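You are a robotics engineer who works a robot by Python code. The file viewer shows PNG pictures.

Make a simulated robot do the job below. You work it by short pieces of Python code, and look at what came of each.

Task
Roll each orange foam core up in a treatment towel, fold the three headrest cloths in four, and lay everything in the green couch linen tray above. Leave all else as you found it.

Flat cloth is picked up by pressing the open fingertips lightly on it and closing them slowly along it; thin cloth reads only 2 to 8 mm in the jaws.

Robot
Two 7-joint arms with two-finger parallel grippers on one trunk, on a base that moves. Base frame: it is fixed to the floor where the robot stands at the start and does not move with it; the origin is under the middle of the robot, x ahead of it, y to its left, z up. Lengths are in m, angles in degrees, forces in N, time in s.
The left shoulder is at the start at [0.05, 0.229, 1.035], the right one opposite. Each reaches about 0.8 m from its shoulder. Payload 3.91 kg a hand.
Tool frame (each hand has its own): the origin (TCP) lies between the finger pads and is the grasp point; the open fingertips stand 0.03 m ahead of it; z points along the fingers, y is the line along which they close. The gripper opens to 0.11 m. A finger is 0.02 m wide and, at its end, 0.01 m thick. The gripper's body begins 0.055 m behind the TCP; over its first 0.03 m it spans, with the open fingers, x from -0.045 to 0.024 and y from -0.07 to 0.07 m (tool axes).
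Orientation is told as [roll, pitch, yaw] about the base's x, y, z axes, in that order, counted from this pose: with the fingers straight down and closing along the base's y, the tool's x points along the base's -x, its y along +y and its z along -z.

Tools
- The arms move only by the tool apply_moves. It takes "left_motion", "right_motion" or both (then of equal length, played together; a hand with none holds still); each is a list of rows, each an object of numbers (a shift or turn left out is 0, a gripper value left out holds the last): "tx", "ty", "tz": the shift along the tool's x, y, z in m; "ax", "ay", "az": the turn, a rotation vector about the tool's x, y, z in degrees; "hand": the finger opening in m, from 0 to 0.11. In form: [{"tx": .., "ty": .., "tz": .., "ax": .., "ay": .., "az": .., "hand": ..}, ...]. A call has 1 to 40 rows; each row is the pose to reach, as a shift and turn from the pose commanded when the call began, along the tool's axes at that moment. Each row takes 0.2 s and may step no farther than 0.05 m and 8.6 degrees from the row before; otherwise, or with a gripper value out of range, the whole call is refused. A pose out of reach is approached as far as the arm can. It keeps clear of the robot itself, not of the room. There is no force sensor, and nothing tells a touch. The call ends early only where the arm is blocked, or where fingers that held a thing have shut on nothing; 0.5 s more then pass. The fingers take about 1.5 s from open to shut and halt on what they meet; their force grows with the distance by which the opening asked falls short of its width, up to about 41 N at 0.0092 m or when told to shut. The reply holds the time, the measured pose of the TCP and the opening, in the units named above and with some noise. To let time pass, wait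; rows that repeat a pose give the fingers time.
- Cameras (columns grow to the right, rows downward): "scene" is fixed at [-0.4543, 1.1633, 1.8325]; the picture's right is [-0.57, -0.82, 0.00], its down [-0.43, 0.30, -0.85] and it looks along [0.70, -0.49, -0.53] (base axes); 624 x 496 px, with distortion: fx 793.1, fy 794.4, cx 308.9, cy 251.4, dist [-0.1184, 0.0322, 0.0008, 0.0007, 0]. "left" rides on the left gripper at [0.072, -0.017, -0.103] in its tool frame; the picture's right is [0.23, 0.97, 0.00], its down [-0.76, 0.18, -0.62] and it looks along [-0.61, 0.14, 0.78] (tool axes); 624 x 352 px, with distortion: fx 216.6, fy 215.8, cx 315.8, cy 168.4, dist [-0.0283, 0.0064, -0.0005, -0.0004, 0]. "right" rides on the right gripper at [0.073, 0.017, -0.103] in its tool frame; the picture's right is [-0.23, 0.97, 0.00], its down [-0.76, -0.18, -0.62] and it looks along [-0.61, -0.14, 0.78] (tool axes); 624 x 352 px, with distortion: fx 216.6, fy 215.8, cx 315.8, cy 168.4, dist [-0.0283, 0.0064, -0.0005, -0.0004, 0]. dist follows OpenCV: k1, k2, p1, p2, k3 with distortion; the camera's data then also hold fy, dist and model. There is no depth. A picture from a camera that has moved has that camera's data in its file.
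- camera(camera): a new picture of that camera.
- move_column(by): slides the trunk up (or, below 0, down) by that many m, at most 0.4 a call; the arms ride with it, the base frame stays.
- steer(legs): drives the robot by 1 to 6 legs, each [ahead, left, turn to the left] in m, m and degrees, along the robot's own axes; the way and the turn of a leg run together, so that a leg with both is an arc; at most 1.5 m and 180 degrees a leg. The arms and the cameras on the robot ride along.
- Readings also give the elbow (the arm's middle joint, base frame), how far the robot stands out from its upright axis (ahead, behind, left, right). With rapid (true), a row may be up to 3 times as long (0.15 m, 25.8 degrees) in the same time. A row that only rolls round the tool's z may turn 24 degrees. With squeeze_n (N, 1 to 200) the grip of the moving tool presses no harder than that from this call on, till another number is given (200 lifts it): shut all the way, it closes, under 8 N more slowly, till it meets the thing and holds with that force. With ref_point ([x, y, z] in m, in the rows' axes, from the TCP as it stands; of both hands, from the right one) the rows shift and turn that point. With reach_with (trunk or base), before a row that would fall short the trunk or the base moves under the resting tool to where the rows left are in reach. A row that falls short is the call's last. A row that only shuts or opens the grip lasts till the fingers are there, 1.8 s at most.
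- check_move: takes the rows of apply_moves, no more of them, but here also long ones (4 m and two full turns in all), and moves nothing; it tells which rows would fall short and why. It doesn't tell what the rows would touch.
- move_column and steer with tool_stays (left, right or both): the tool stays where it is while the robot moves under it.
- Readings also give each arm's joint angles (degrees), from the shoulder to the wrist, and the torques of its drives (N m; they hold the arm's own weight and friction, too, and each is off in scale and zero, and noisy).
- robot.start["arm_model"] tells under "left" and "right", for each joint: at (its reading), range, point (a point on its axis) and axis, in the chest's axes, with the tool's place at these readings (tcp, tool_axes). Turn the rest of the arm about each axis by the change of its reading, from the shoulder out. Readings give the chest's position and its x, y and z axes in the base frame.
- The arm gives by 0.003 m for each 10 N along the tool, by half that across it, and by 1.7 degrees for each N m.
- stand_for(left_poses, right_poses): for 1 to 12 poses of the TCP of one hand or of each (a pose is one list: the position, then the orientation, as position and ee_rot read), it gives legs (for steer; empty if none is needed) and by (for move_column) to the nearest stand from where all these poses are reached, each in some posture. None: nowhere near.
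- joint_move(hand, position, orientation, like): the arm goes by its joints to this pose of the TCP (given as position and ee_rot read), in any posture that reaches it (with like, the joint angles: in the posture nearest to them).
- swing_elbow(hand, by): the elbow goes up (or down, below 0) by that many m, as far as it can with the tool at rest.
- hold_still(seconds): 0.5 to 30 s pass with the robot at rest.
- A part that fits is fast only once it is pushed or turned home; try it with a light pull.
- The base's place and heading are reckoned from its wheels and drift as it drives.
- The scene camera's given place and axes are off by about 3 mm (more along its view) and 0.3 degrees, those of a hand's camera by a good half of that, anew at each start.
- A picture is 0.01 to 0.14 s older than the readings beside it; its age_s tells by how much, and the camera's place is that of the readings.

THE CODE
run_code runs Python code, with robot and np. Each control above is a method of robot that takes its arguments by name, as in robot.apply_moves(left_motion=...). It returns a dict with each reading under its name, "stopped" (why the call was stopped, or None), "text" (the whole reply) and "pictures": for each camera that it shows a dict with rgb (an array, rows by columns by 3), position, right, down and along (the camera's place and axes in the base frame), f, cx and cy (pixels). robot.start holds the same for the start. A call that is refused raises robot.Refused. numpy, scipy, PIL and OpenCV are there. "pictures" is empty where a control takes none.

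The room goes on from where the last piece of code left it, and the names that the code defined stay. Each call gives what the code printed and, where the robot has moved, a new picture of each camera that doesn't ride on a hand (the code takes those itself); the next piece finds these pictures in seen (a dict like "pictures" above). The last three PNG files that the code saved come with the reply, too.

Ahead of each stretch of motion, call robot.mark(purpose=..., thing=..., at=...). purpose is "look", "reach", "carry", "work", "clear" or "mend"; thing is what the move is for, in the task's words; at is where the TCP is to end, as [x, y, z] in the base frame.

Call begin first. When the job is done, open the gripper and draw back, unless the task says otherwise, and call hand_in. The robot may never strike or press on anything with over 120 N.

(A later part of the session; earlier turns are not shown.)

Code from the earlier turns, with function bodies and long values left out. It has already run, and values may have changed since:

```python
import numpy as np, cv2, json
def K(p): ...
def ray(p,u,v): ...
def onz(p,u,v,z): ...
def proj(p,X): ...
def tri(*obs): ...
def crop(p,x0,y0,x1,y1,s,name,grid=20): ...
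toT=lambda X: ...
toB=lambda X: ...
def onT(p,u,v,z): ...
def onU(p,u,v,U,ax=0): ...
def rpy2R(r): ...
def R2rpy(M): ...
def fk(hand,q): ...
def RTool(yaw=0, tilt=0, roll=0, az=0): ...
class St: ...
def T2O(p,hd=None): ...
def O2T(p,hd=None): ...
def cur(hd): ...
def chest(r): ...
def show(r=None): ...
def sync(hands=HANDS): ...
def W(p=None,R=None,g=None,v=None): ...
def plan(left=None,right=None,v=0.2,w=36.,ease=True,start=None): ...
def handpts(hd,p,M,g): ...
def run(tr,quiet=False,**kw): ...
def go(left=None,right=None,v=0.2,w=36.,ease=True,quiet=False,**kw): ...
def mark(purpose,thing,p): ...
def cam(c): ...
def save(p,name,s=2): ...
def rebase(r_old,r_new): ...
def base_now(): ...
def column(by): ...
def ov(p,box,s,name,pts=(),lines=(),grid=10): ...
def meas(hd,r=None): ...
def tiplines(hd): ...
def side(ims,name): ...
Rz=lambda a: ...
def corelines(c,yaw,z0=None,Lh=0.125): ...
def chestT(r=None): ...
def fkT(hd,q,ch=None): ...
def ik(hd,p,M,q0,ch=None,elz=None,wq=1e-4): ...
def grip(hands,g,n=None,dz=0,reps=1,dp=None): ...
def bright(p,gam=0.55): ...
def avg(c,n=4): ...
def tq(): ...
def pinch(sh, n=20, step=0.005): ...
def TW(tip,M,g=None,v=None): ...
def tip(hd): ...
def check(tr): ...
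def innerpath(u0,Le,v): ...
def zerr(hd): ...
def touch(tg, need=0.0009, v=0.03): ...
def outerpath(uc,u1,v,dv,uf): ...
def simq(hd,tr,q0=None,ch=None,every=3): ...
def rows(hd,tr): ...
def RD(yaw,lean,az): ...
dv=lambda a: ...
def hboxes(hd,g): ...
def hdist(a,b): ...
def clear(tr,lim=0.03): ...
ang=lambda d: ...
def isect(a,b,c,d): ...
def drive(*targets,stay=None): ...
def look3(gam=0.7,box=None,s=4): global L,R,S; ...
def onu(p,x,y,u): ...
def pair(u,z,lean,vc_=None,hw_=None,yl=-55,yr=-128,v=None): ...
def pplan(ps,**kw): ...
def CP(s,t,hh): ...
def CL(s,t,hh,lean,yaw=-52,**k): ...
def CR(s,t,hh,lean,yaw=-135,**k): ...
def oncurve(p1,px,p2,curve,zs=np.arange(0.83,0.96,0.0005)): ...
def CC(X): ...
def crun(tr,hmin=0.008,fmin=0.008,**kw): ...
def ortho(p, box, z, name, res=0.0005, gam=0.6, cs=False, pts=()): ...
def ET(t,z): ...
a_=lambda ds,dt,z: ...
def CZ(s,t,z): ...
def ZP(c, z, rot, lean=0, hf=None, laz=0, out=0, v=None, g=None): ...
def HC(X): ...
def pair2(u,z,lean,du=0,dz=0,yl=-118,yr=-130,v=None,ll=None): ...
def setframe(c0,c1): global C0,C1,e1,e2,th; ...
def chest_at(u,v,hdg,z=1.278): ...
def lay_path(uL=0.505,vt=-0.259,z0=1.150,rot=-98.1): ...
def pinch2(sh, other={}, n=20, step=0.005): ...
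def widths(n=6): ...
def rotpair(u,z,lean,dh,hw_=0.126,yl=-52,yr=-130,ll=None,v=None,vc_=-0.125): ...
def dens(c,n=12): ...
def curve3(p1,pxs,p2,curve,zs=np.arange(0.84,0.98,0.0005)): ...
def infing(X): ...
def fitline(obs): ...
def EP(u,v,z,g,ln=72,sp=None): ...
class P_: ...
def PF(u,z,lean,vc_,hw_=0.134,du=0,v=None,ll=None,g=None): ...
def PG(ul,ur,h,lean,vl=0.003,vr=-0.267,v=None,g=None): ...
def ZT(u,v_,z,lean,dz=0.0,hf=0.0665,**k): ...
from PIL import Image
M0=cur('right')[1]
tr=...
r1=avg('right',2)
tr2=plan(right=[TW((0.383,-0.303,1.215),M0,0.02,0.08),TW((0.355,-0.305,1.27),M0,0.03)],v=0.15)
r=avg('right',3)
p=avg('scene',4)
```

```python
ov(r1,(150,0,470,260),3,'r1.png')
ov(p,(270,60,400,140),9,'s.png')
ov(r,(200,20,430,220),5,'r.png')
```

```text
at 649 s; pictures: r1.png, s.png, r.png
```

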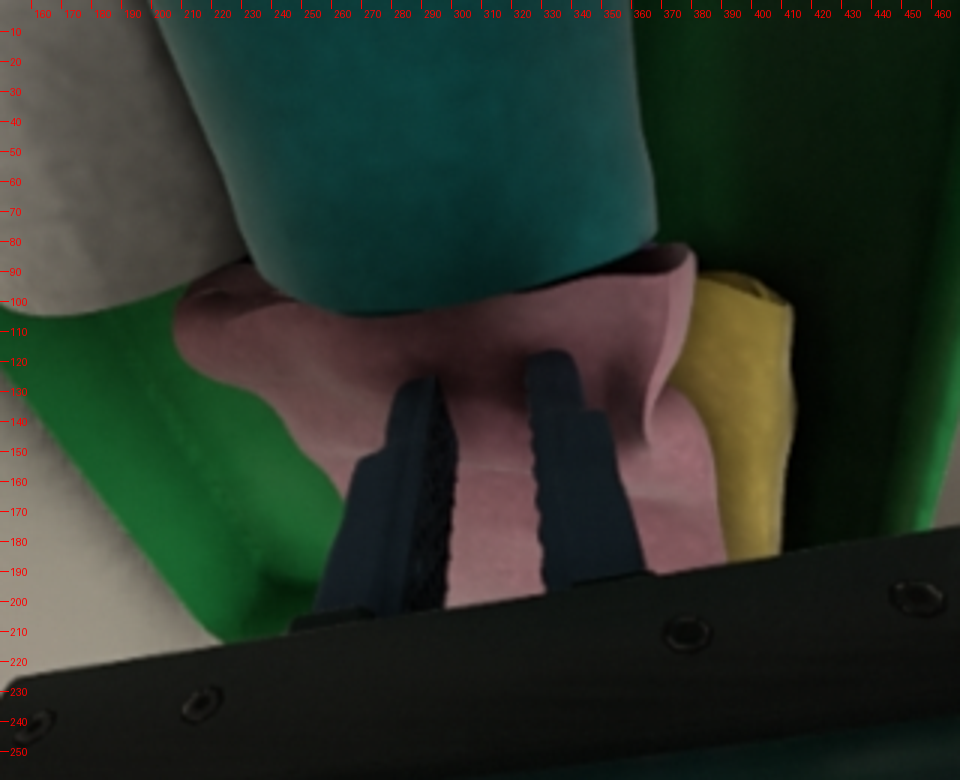

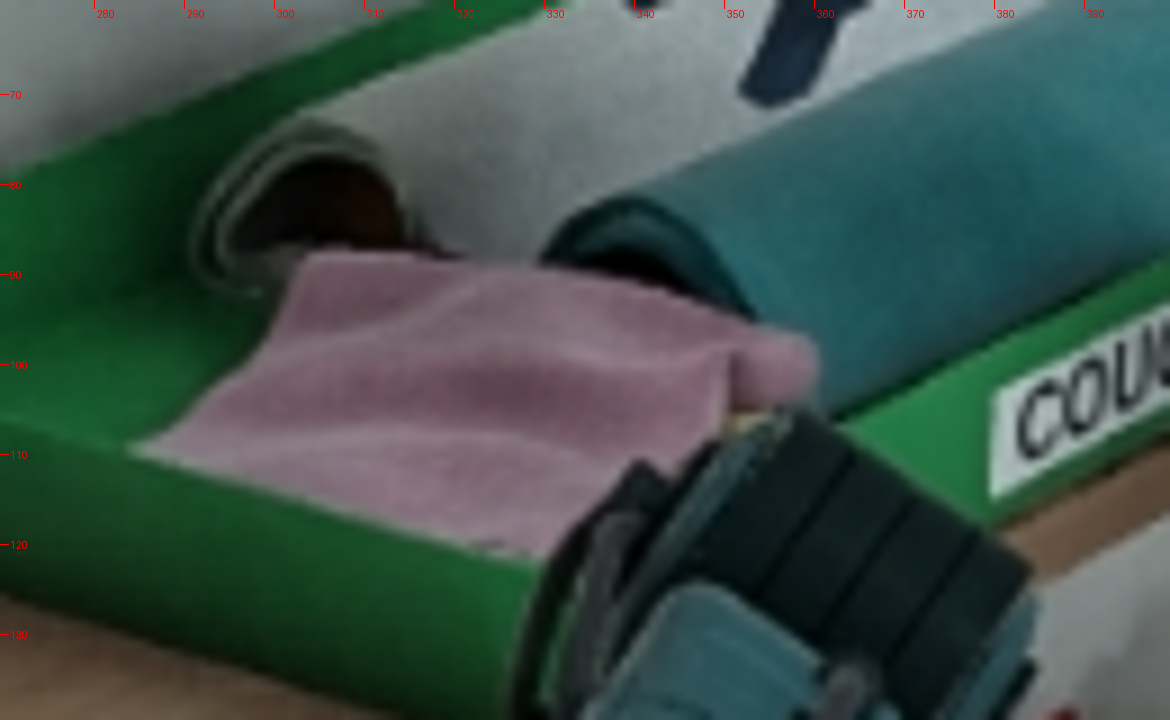

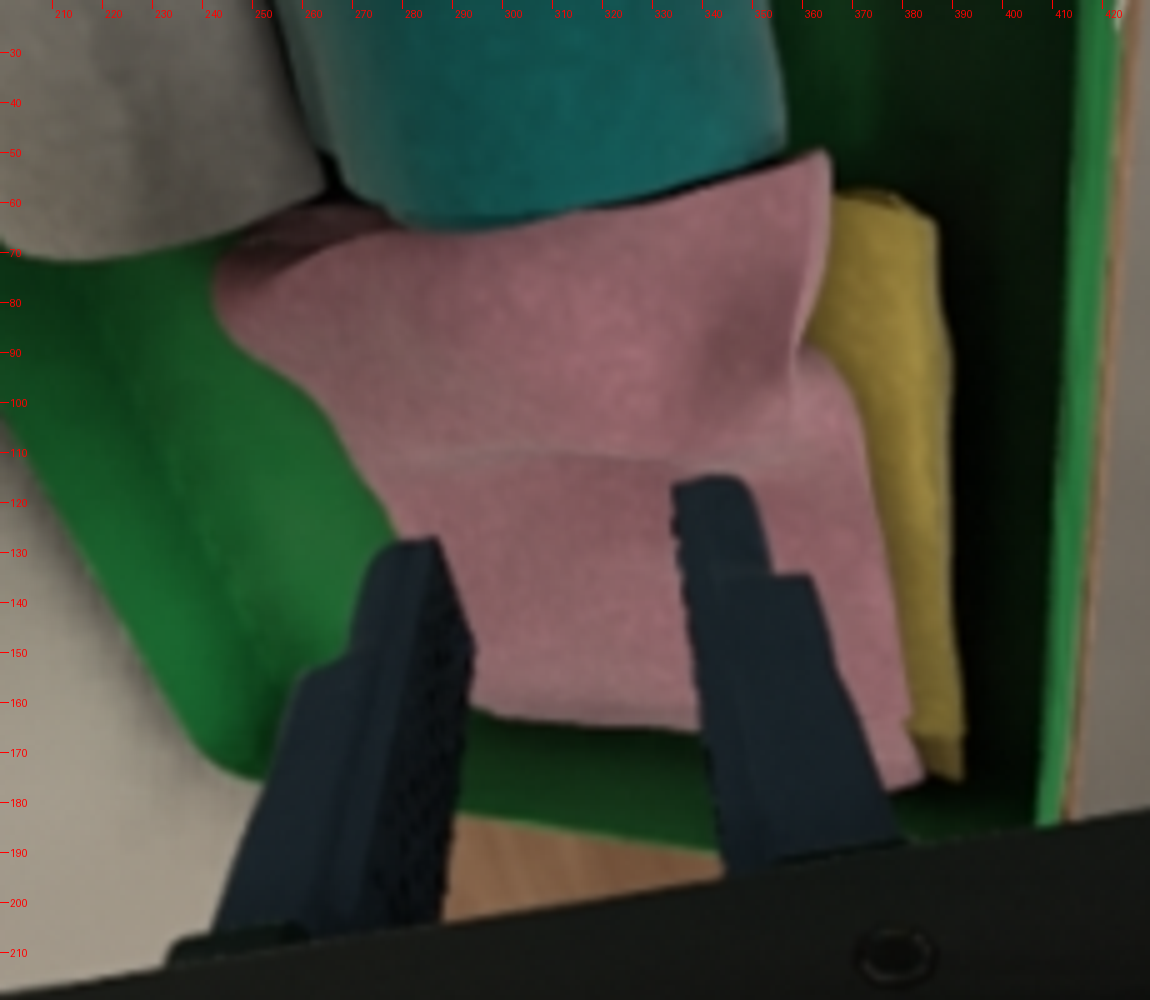

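```python
M1=RD(-255,18,0)
print(np.round(M1,2))
tr=plan(right=[TW((0.27,-0.33,1.27),M0,0.065),TW((0.16,-0.37,1.22),M0,0.10)],v=0.2)
ok=check(tr); print(ok, clear(tr))
if ok:
    mark('clear','green couch linen tray',(0.148,-0.37,1.247))
    res=crun(tr,fmin=0.002)
    p=avg('scene',4)
    Image.fromarray(np.asarray(p['rgb']).astype('uint8')).resize((1248,992),Image.LANCZOS).save('s.png')
    ov(p,(220,30,460,160),5,'s2.png')
    r=avg('right',3)
    Image.fromarray(np.asarray(r['rgb']).astype('uint8')).resize((1248,704),Image.LANCZOS).save('r.png')
```

```text
[[ 0.25 -0.92  0.31]
 [-0.97 -0.26  0.  ]
 [ 0.08 -0.3  -0.95]]
rows 7 clear {}
every row is in reach
True {}
rows 7 clear {}
every row is in reach
t 651.1 stopped None | chest T [-0.276 -0.101  1.276] hdg -9.6 out [0.54, 0.3, 0.59, 0.52]
  left [0.1344 0.1198 1.1856] err mm [ 0.3 -0.2  0.2] deg [ 0.2 -0.   0.1] w 0.1001 q [98, 79, -80, 143, 75, -90, 27] elb [-0.06  0.4   1.29]
  right [ 0.1482 -0.3699  1.2468] err mm [ 0.4  0.7 -0.6] deg [-0.1  0.   0.1] w 0.1001 q [90, 47, -62, 110, -99, 100, 138] elb [-0.08 -0.59  1.28]
at 651 s; pictures: scene, s.png, s2.png, r.png
```

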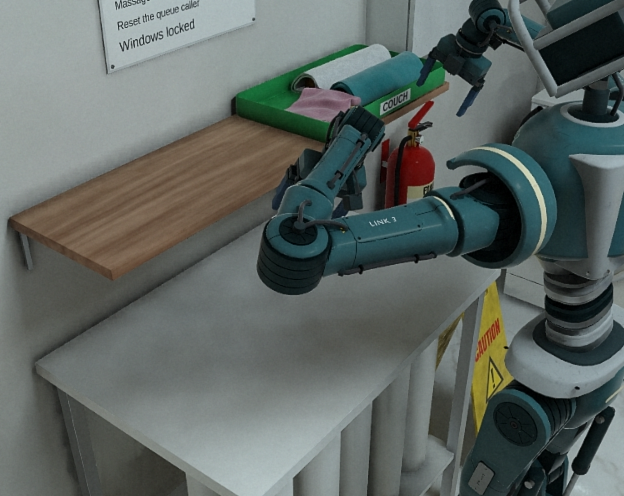

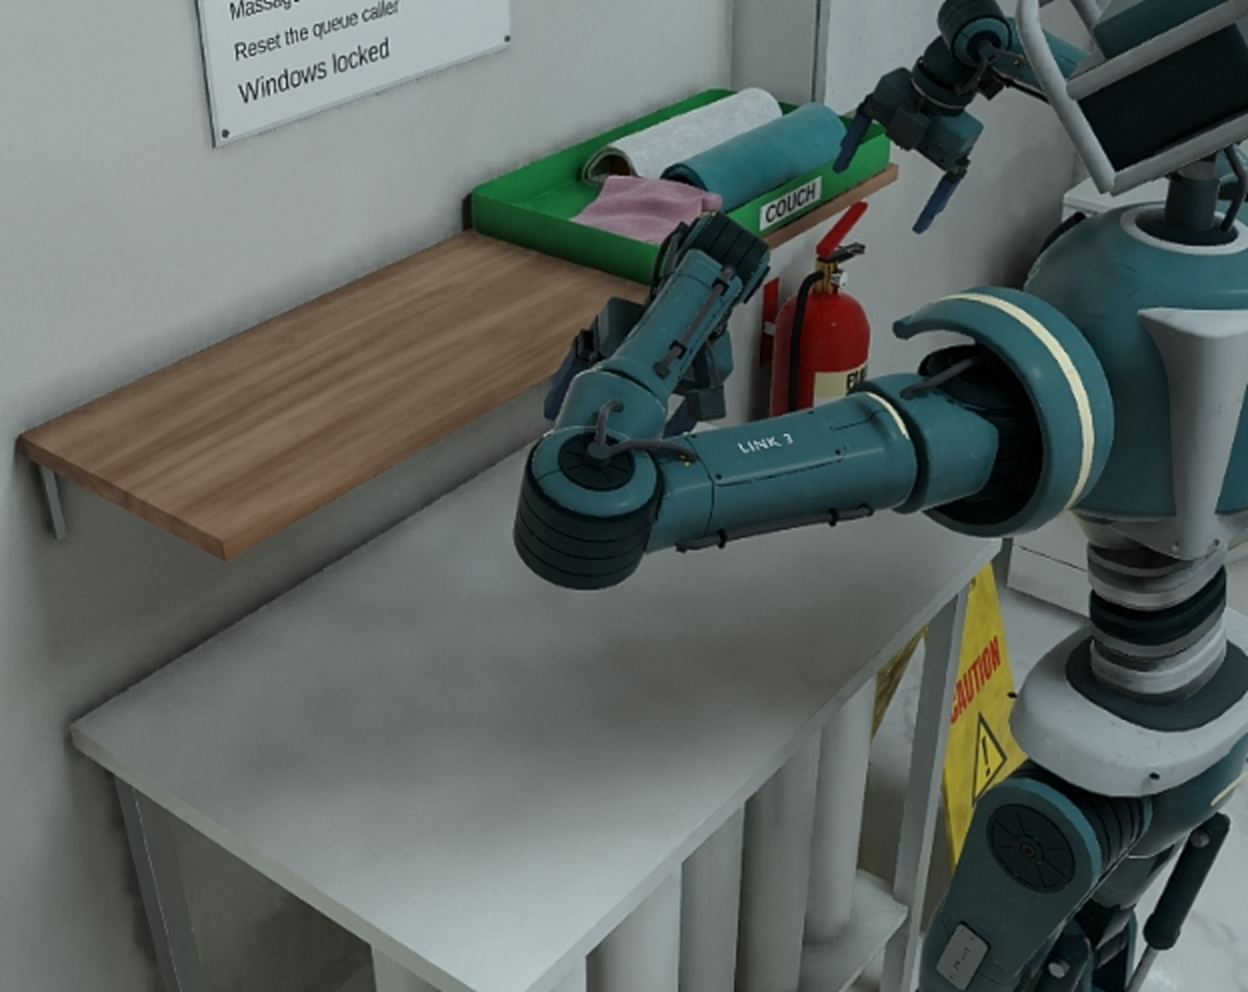

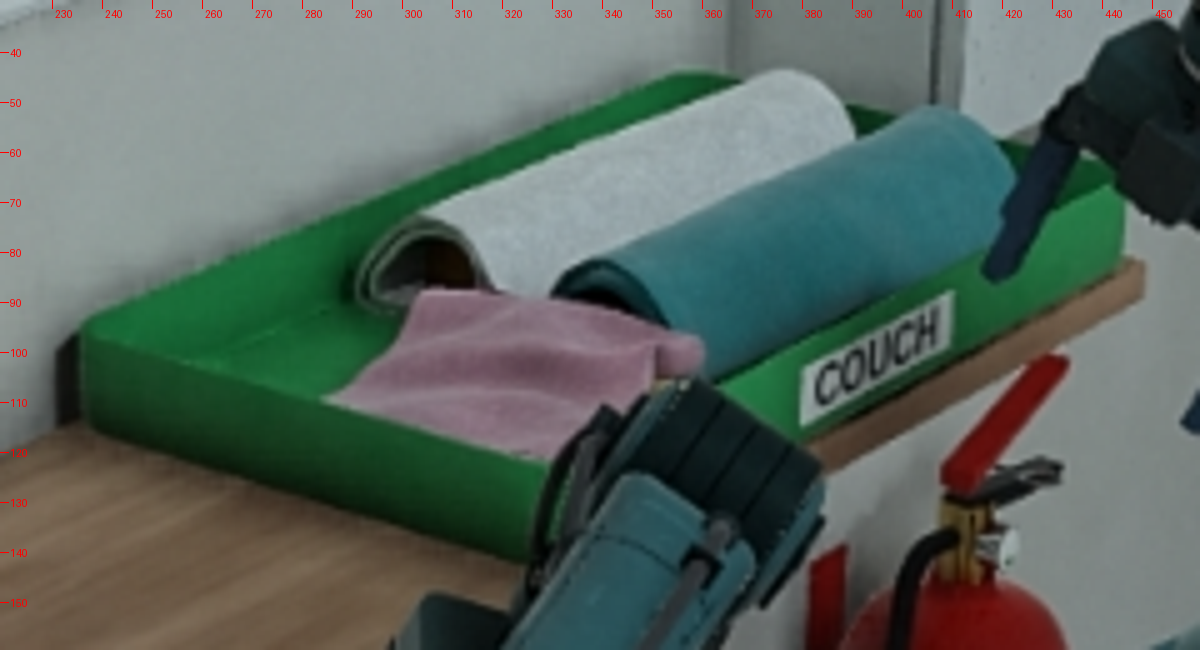

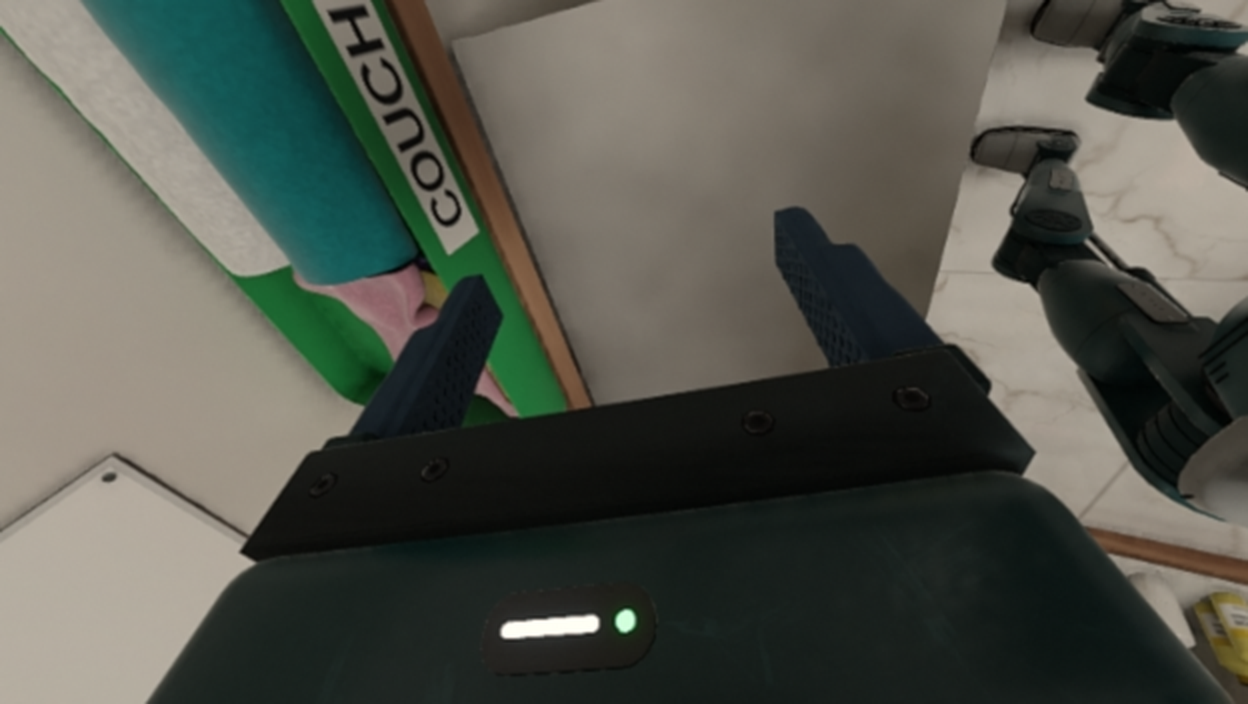

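Request:
hand_in()

```text
Handed in.
```

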